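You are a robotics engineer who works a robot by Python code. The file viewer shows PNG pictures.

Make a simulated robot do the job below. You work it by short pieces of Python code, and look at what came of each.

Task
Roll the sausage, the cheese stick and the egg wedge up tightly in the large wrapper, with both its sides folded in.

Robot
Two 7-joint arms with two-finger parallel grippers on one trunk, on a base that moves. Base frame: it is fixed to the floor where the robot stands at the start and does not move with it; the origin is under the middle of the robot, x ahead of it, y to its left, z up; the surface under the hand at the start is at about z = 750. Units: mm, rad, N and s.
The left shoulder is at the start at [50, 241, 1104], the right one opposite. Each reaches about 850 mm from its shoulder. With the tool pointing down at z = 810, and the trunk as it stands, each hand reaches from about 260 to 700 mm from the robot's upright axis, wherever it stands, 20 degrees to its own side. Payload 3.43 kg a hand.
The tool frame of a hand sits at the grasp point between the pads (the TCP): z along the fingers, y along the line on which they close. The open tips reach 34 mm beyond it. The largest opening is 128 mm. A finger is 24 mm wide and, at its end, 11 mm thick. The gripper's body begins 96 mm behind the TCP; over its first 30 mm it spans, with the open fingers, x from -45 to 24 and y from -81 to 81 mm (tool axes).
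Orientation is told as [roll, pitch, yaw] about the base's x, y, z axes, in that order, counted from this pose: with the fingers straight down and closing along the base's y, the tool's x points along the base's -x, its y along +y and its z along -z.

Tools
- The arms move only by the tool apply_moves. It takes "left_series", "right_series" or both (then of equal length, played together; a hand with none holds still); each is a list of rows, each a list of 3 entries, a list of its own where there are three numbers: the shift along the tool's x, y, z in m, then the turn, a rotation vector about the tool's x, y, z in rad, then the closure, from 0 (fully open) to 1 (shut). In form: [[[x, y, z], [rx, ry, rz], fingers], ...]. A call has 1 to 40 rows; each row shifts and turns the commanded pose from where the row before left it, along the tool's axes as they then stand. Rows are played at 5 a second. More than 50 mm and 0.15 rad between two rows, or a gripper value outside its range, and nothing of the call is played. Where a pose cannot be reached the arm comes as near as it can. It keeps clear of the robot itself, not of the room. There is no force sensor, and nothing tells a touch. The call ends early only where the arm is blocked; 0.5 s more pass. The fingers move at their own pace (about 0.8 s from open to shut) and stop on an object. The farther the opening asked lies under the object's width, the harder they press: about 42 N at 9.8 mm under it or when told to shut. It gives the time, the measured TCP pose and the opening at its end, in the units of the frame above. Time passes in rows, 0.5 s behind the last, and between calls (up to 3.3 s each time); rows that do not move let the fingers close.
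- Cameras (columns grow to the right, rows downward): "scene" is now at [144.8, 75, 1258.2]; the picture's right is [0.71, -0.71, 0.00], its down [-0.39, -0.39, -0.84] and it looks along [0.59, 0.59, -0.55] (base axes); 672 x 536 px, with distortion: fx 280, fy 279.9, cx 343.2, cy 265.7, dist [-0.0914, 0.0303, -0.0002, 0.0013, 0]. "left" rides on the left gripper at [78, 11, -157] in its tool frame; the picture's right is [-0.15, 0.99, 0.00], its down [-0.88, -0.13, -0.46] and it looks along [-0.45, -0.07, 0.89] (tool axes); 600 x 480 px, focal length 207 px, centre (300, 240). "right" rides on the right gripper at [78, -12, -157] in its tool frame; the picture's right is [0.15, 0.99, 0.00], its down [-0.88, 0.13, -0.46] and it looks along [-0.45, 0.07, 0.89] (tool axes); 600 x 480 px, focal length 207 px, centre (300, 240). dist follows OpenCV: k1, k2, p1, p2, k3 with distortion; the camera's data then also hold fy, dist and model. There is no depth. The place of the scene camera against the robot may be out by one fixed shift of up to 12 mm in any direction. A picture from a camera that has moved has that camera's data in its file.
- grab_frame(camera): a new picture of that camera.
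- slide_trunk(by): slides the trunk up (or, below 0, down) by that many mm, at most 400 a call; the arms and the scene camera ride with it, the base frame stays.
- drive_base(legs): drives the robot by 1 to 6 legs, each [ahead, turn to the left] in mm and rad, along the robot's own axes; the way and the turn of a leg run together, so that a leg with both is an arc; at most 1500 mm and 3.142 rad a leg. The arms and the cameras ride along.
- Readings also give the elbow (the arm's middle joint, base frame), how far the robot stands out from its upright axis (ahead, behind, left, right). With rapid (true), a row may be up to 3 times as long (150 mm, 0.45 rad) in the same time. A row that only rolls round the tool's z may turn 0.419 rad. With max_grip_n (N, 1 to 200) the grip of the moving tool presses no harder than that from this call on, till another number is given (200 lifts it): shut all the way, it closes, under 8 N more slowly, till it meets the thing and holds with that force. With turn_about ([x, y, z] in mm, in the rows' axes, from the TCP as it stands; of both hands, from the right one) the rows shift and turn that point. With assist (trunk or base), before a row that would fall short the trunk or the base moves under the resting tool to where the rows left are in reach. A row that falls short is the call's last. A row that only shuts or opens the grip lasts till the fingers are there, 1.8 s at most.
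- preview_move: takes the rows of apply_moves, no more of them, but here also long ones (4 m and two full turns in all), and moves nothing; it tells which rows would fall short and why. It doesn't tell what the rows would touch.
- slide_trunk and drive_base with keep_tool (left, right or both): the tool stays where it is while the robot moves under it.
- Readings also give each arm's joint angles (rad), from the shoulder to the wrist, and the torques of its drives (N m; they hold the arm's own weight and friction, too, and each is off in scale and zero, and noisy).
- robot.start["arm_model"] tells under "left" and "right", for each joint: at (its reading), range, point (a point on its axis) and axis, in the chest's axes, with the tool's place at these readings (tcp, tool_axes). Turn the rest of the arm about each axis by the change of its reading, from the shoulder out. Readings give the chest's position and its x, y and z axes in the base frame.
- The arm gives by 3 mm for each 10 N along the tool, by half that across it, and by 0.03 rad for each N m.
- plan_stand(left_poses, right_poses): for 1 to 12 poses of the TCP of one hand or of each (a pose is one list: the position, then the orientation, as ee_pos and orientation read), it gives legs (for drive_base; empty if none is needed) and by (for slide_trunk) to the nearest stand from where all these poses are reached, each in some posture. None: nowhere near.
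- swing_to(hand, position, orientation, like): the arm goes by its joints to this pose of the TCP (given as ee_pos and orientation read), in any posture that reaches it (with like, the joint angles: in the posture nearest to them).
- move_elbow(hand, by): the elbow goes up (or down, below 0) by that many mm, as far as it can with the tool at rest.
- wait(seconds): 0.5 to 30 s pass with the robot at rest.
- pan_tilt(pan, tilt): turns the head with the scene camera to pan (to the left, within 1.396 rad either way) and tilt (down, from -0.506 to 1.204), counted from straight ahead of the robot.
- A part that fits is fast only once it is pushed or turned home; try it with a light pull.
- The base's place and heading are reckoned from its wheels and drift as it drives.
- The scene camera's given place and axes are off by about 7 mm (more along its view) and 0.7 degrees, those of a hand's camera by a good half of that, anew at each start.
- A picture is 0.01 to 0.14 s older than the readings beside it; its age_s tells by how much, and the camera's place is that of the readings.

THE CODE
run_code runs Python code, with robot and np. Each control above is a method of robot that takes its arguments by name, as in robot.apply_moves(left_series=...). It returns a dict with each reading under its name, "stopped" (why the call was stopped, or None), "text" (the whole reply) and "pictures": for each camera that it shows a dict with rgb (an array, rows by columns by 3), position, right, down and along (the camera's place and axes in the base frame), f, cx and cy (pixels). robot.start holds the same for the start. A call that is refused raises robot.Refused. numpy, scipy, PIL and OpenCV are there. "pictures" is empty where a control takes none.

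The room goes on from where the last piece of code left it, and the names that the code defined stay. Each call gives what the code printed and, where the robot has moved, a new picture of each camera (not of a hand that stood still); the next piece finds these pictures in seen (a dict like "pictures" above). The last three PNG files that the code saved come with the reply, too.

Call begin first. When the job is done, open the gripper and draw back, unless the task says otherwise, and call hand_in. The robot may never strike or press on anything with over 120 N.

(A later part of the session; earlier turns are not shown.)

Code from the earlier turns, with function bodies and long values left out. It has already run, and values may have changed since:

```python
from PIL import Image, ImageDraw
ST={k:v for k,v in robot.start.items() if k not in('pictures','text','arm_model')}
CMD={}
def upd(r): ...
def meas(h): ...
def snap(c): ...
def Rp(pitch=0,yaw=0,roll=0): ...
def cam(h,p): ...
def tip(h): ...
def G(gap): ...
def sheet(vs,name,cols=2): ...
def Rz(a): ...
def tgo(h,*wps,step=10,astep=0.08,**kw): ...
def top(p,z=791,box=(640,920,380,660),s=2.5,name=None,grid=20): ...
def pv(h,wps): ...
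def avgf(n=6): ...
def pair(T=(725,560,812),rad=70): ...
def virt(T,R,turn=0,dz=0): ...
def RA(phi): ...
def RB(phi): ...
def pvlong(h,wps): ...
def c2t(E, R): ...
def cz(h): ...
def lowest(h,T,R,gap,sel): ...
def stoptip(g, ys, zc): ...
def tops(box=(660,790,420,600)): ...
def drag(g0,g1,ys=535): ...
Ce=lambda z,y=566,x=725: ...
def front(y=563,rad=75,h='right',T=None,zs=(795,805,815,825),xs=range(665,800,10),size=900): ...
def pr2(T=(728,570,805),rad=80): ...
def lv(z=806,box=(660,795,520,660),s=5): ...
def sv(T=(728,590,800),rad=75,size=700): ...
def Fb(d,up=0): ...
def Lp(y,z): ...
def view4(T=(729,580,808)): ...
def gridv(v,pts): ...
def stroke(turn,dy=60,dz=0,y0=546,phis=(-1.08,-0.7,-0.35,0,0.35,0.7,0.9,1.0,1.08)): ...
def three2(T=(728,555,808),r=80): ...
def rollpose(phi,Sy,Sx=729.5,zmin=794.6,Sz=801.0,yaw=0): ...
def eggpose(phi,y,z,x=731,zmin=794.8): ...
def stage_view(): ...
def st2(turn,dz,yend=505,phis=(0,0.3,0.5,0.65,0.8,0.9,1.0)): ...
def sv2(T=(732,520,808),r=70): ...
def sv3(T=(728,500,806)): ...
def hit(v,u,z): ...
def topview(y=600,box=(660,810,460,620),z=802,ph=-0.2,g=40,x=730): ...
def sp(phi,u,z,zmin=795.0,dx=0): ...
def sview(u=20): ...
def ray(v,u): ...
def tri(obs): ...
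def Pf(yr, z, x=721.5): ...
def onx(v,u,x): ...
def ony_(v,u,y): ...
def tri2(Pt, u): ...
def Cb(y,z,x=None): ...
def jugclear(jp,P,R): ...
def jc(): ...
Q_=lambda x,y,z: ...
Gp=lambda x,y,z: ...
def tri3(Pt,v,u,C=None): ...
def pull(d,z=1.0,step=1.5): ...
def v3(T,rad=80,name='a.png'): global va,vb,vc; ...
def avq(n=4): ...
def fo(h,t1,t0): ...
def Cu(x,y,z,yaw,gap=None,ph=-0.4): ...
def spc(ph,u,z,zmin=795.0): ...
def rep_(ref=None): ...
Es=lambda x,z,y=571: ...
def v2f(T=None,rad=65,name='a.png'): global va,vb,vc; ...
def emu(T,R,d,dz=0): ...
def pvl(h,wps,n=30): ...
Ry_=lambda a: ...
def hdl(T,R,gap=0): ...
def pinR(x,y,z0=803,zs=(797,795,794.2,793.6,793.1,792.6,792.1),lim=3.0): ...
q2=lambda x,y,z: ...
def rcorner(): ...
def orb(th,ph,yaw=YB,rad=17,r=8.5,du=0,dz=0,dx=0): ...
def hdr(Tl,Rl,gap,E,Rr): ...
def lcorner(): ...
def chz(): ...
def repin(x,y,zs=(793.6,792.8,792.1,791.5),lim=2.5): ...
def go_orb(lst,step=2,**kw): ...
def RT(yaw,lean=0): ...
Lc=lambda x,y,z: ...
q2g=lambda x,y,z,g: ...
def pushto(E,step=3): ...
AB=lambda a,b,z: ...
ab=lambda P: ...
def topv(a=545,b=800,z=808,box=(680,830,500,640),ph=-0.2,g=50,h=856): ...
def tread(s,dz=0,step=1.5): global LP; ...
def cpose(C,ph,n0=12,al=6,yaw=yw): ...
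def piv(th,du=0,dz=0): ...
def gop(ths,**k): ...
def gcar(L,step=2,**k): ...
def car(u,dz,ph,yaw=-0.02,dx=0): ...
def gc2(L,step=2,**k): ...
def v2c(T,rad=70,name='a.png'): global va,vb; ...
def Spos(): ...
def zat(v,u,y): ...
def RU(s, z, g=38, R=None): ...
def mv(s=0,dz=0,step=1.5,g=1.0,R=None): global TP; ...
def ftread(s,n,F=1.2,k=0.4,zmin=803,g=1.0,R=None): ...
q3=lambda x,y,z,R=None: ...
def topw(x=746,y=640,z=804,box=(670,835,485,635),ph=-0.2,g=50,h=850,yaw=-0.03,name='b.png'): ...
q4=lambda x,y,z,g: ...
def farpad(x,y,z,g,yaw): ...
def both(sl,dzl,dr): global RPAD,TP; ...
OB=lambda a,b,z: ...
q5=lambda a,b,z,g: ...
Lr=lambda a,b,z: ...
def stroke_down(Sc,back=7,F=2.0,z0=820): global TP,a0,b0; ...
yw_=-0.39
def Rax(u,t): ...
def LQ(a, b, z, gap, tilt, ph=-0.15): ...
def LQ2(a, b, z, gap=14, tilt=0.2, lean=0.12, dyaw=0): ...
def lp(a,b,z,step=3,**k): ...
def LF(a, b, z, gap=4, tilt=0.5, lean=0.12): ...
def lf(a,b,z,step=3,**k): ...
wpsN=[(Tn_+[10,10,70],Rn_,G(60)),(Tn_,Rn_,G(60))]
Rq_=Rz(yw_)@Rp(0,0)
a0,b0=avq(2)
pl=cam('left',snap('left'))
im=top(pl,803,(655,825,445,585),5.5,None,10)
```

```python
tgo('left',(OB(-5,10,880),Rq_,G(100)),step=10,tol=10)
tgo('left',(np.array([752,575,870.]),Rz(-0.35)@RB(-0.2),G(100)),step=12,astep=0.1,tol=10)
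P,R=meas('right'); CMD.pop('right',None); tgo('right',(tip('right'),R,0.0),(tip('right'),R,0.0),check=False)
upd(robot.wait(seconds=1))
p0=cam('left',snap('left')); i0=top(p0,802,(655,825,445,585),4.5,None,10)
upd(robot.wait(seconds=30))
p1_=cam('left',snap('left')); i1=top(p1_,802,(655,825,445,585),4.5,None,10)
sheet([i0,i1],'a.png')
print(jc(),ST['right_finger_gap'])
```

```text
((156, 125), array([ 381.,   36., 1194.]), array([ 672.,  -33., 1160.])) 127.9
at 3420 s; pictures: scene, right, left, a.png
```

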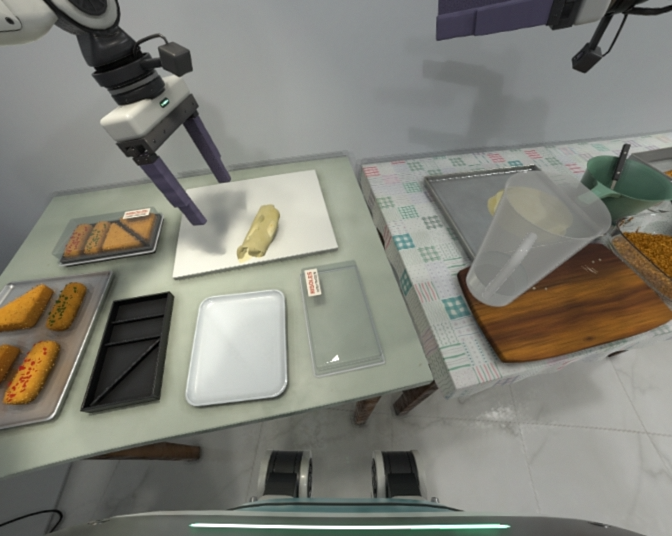

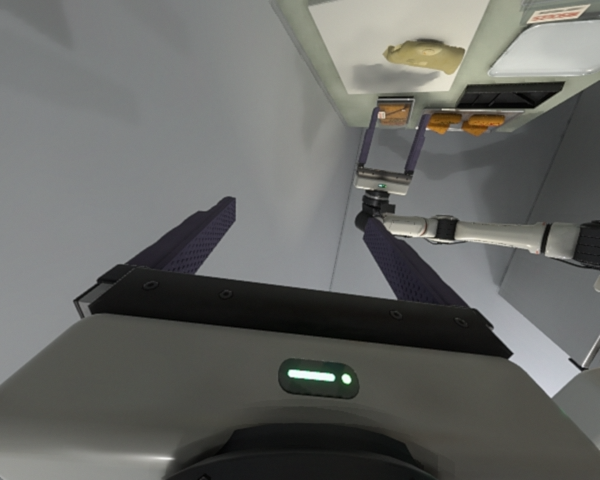

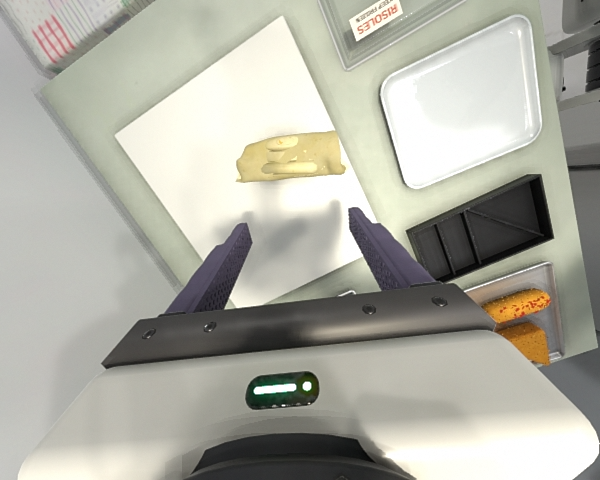

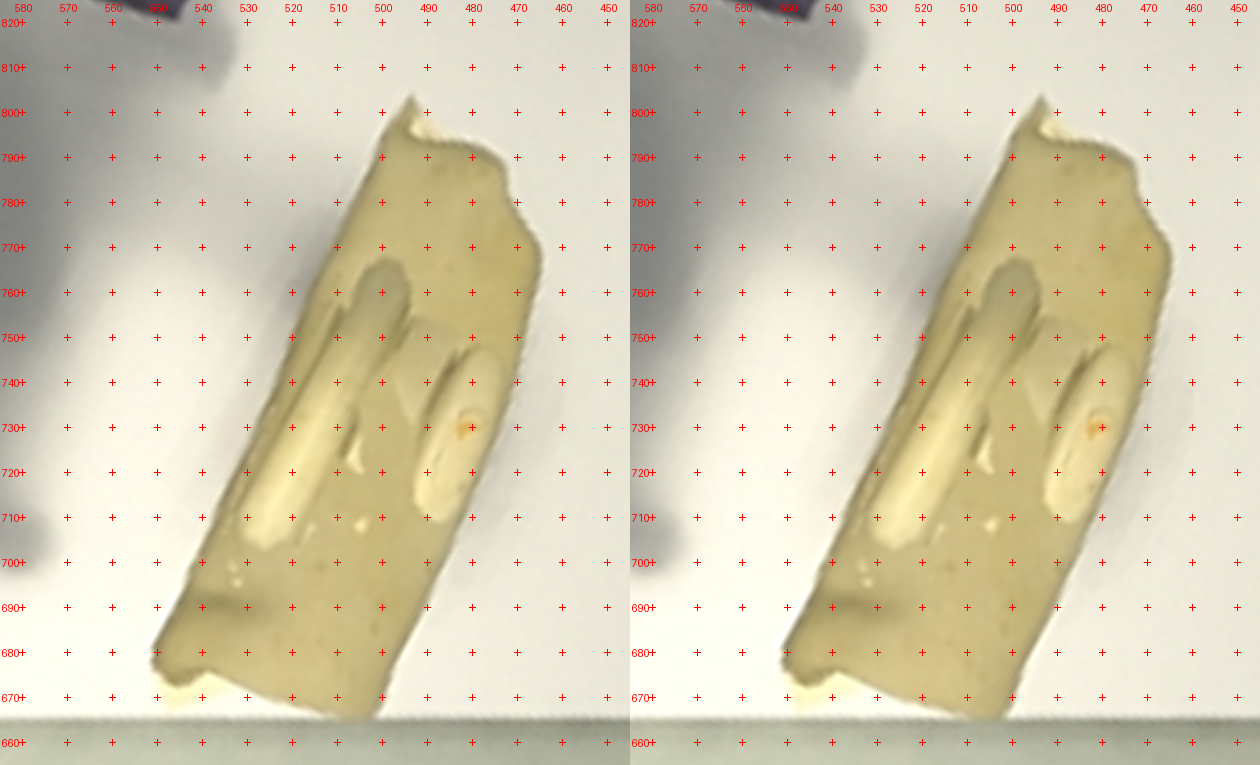

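```python
wl=[(np.array([720,640,980.]),Rz(-0.35)@RB(-0.2),0.0),(np.array([660,700,1010.]),Rz(-0.35)@RB(-0.2),0.0)]
print(pvl('left',wl))
tgo('left',*wl,step=15,tol=12)
upd(robot.wait(seconds=2))
print(tip('left'),tip('right'),ST['left_finger_gap'],ST['right_finger_gap'],jc()[0])
p=snap('scene'); Image.fromarray(p['rgb']).resize((1344,1072),Image.BICUBIC).save('a.png')
sheet([top(robot.start['pictures']['scene'],782,(380,1000,60,980),0.8,None,100),top(p,782,(380,1000,60,980),0.8,None,100)],'b.png')
```

```text
8 rows: every row is in reach
[ 660.053  698.6   1011.664] [ 791.541  200.652 1097.487] 128.1 127.9 (156, 125)
at 3425 s; pictures: scene, left, a.png, b.png
```

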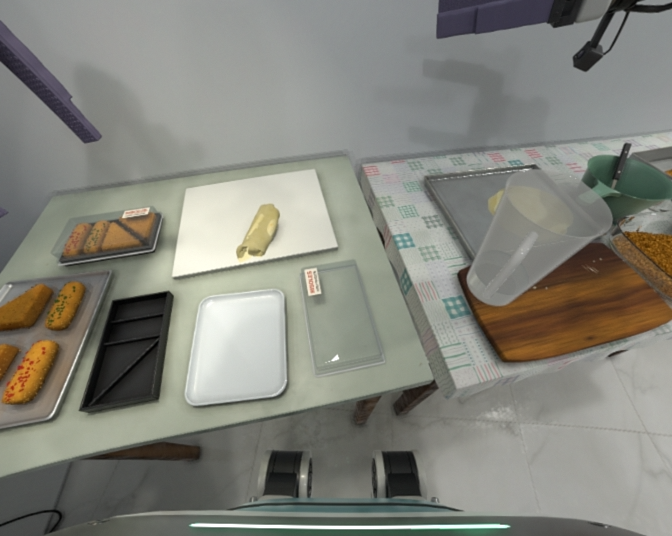

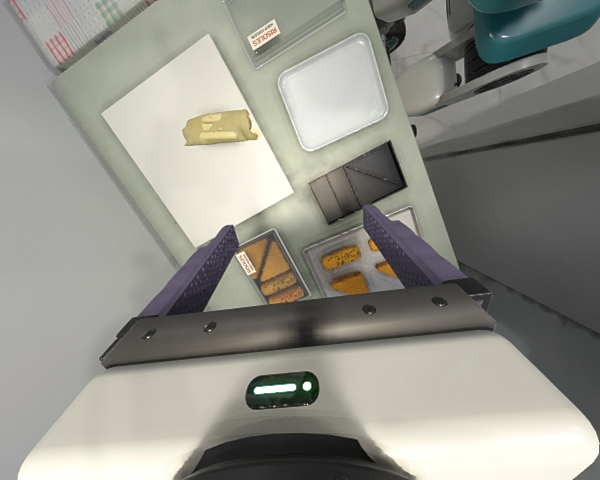

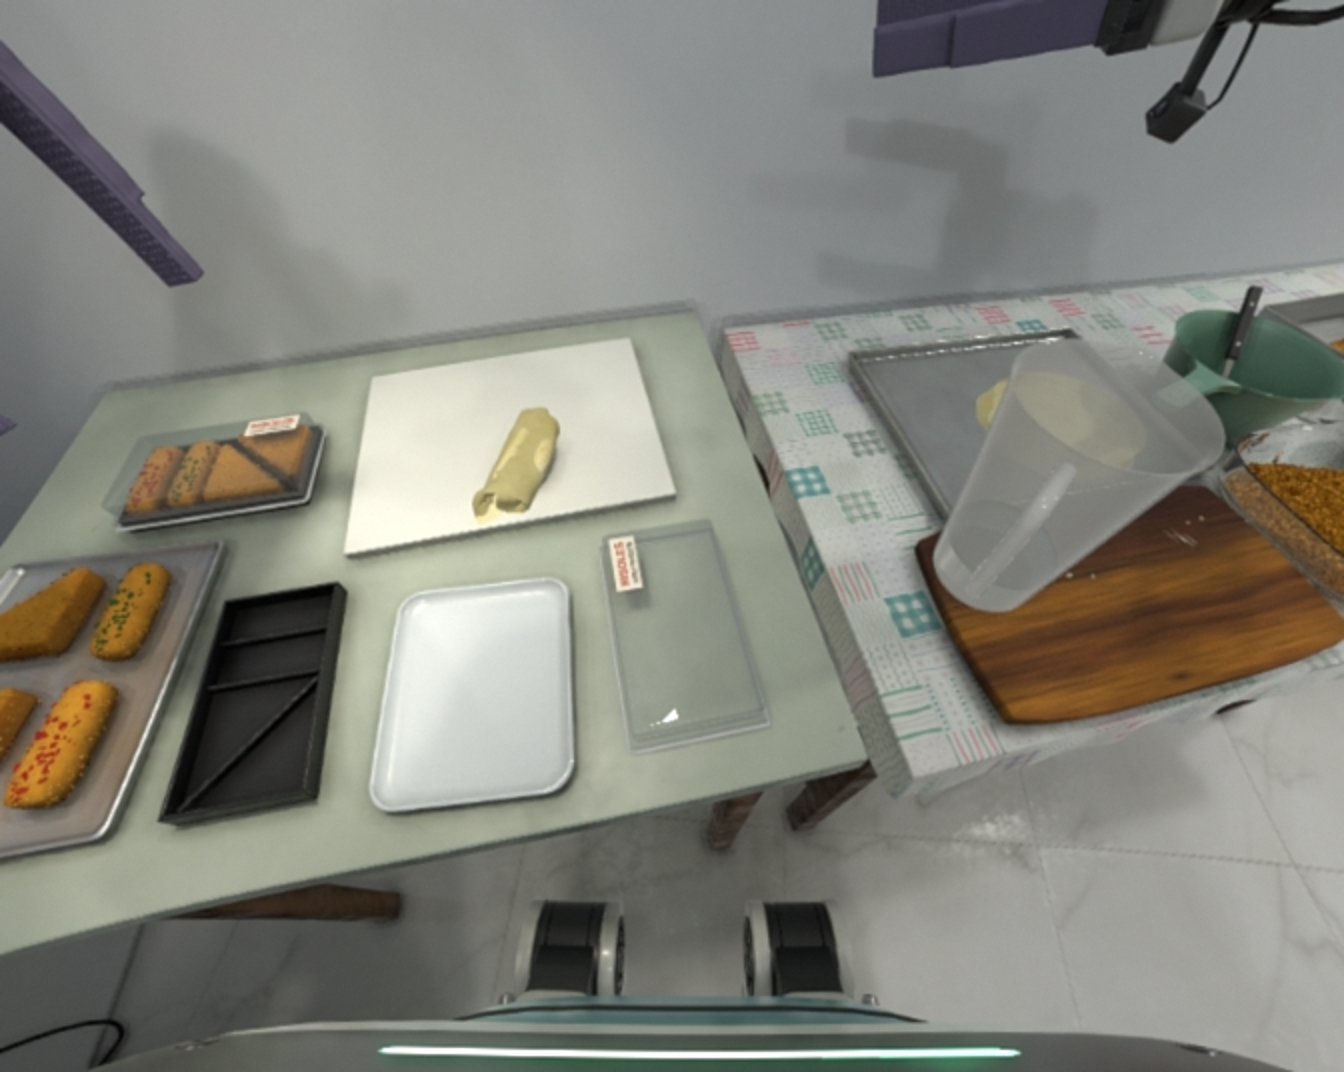

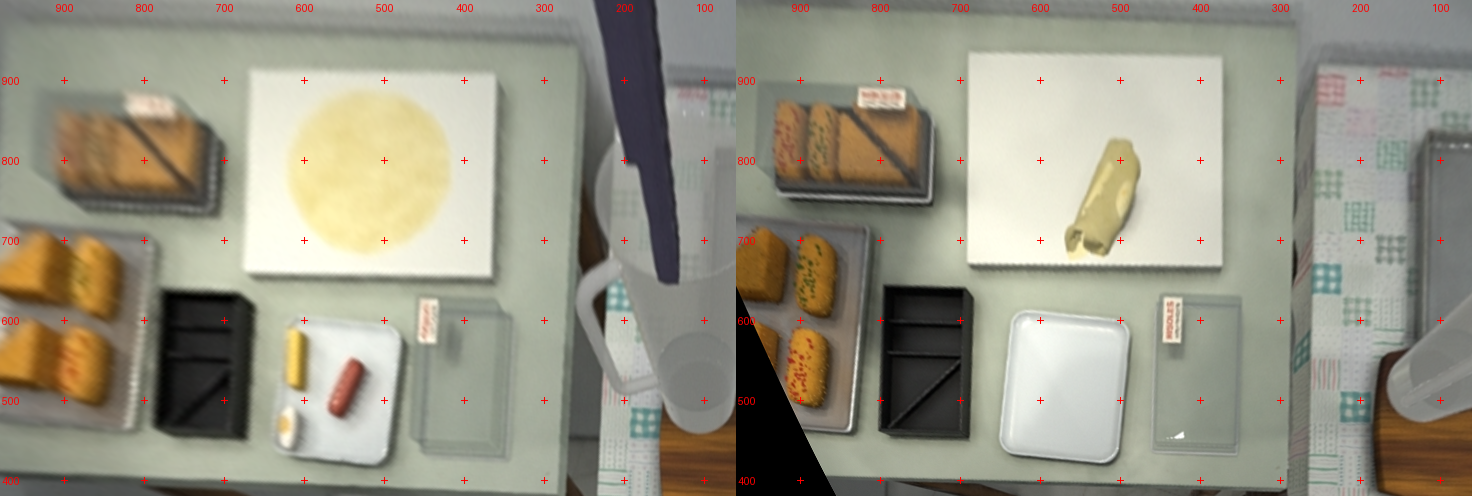

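Request:
hand_in()

```text
Handed in.
```

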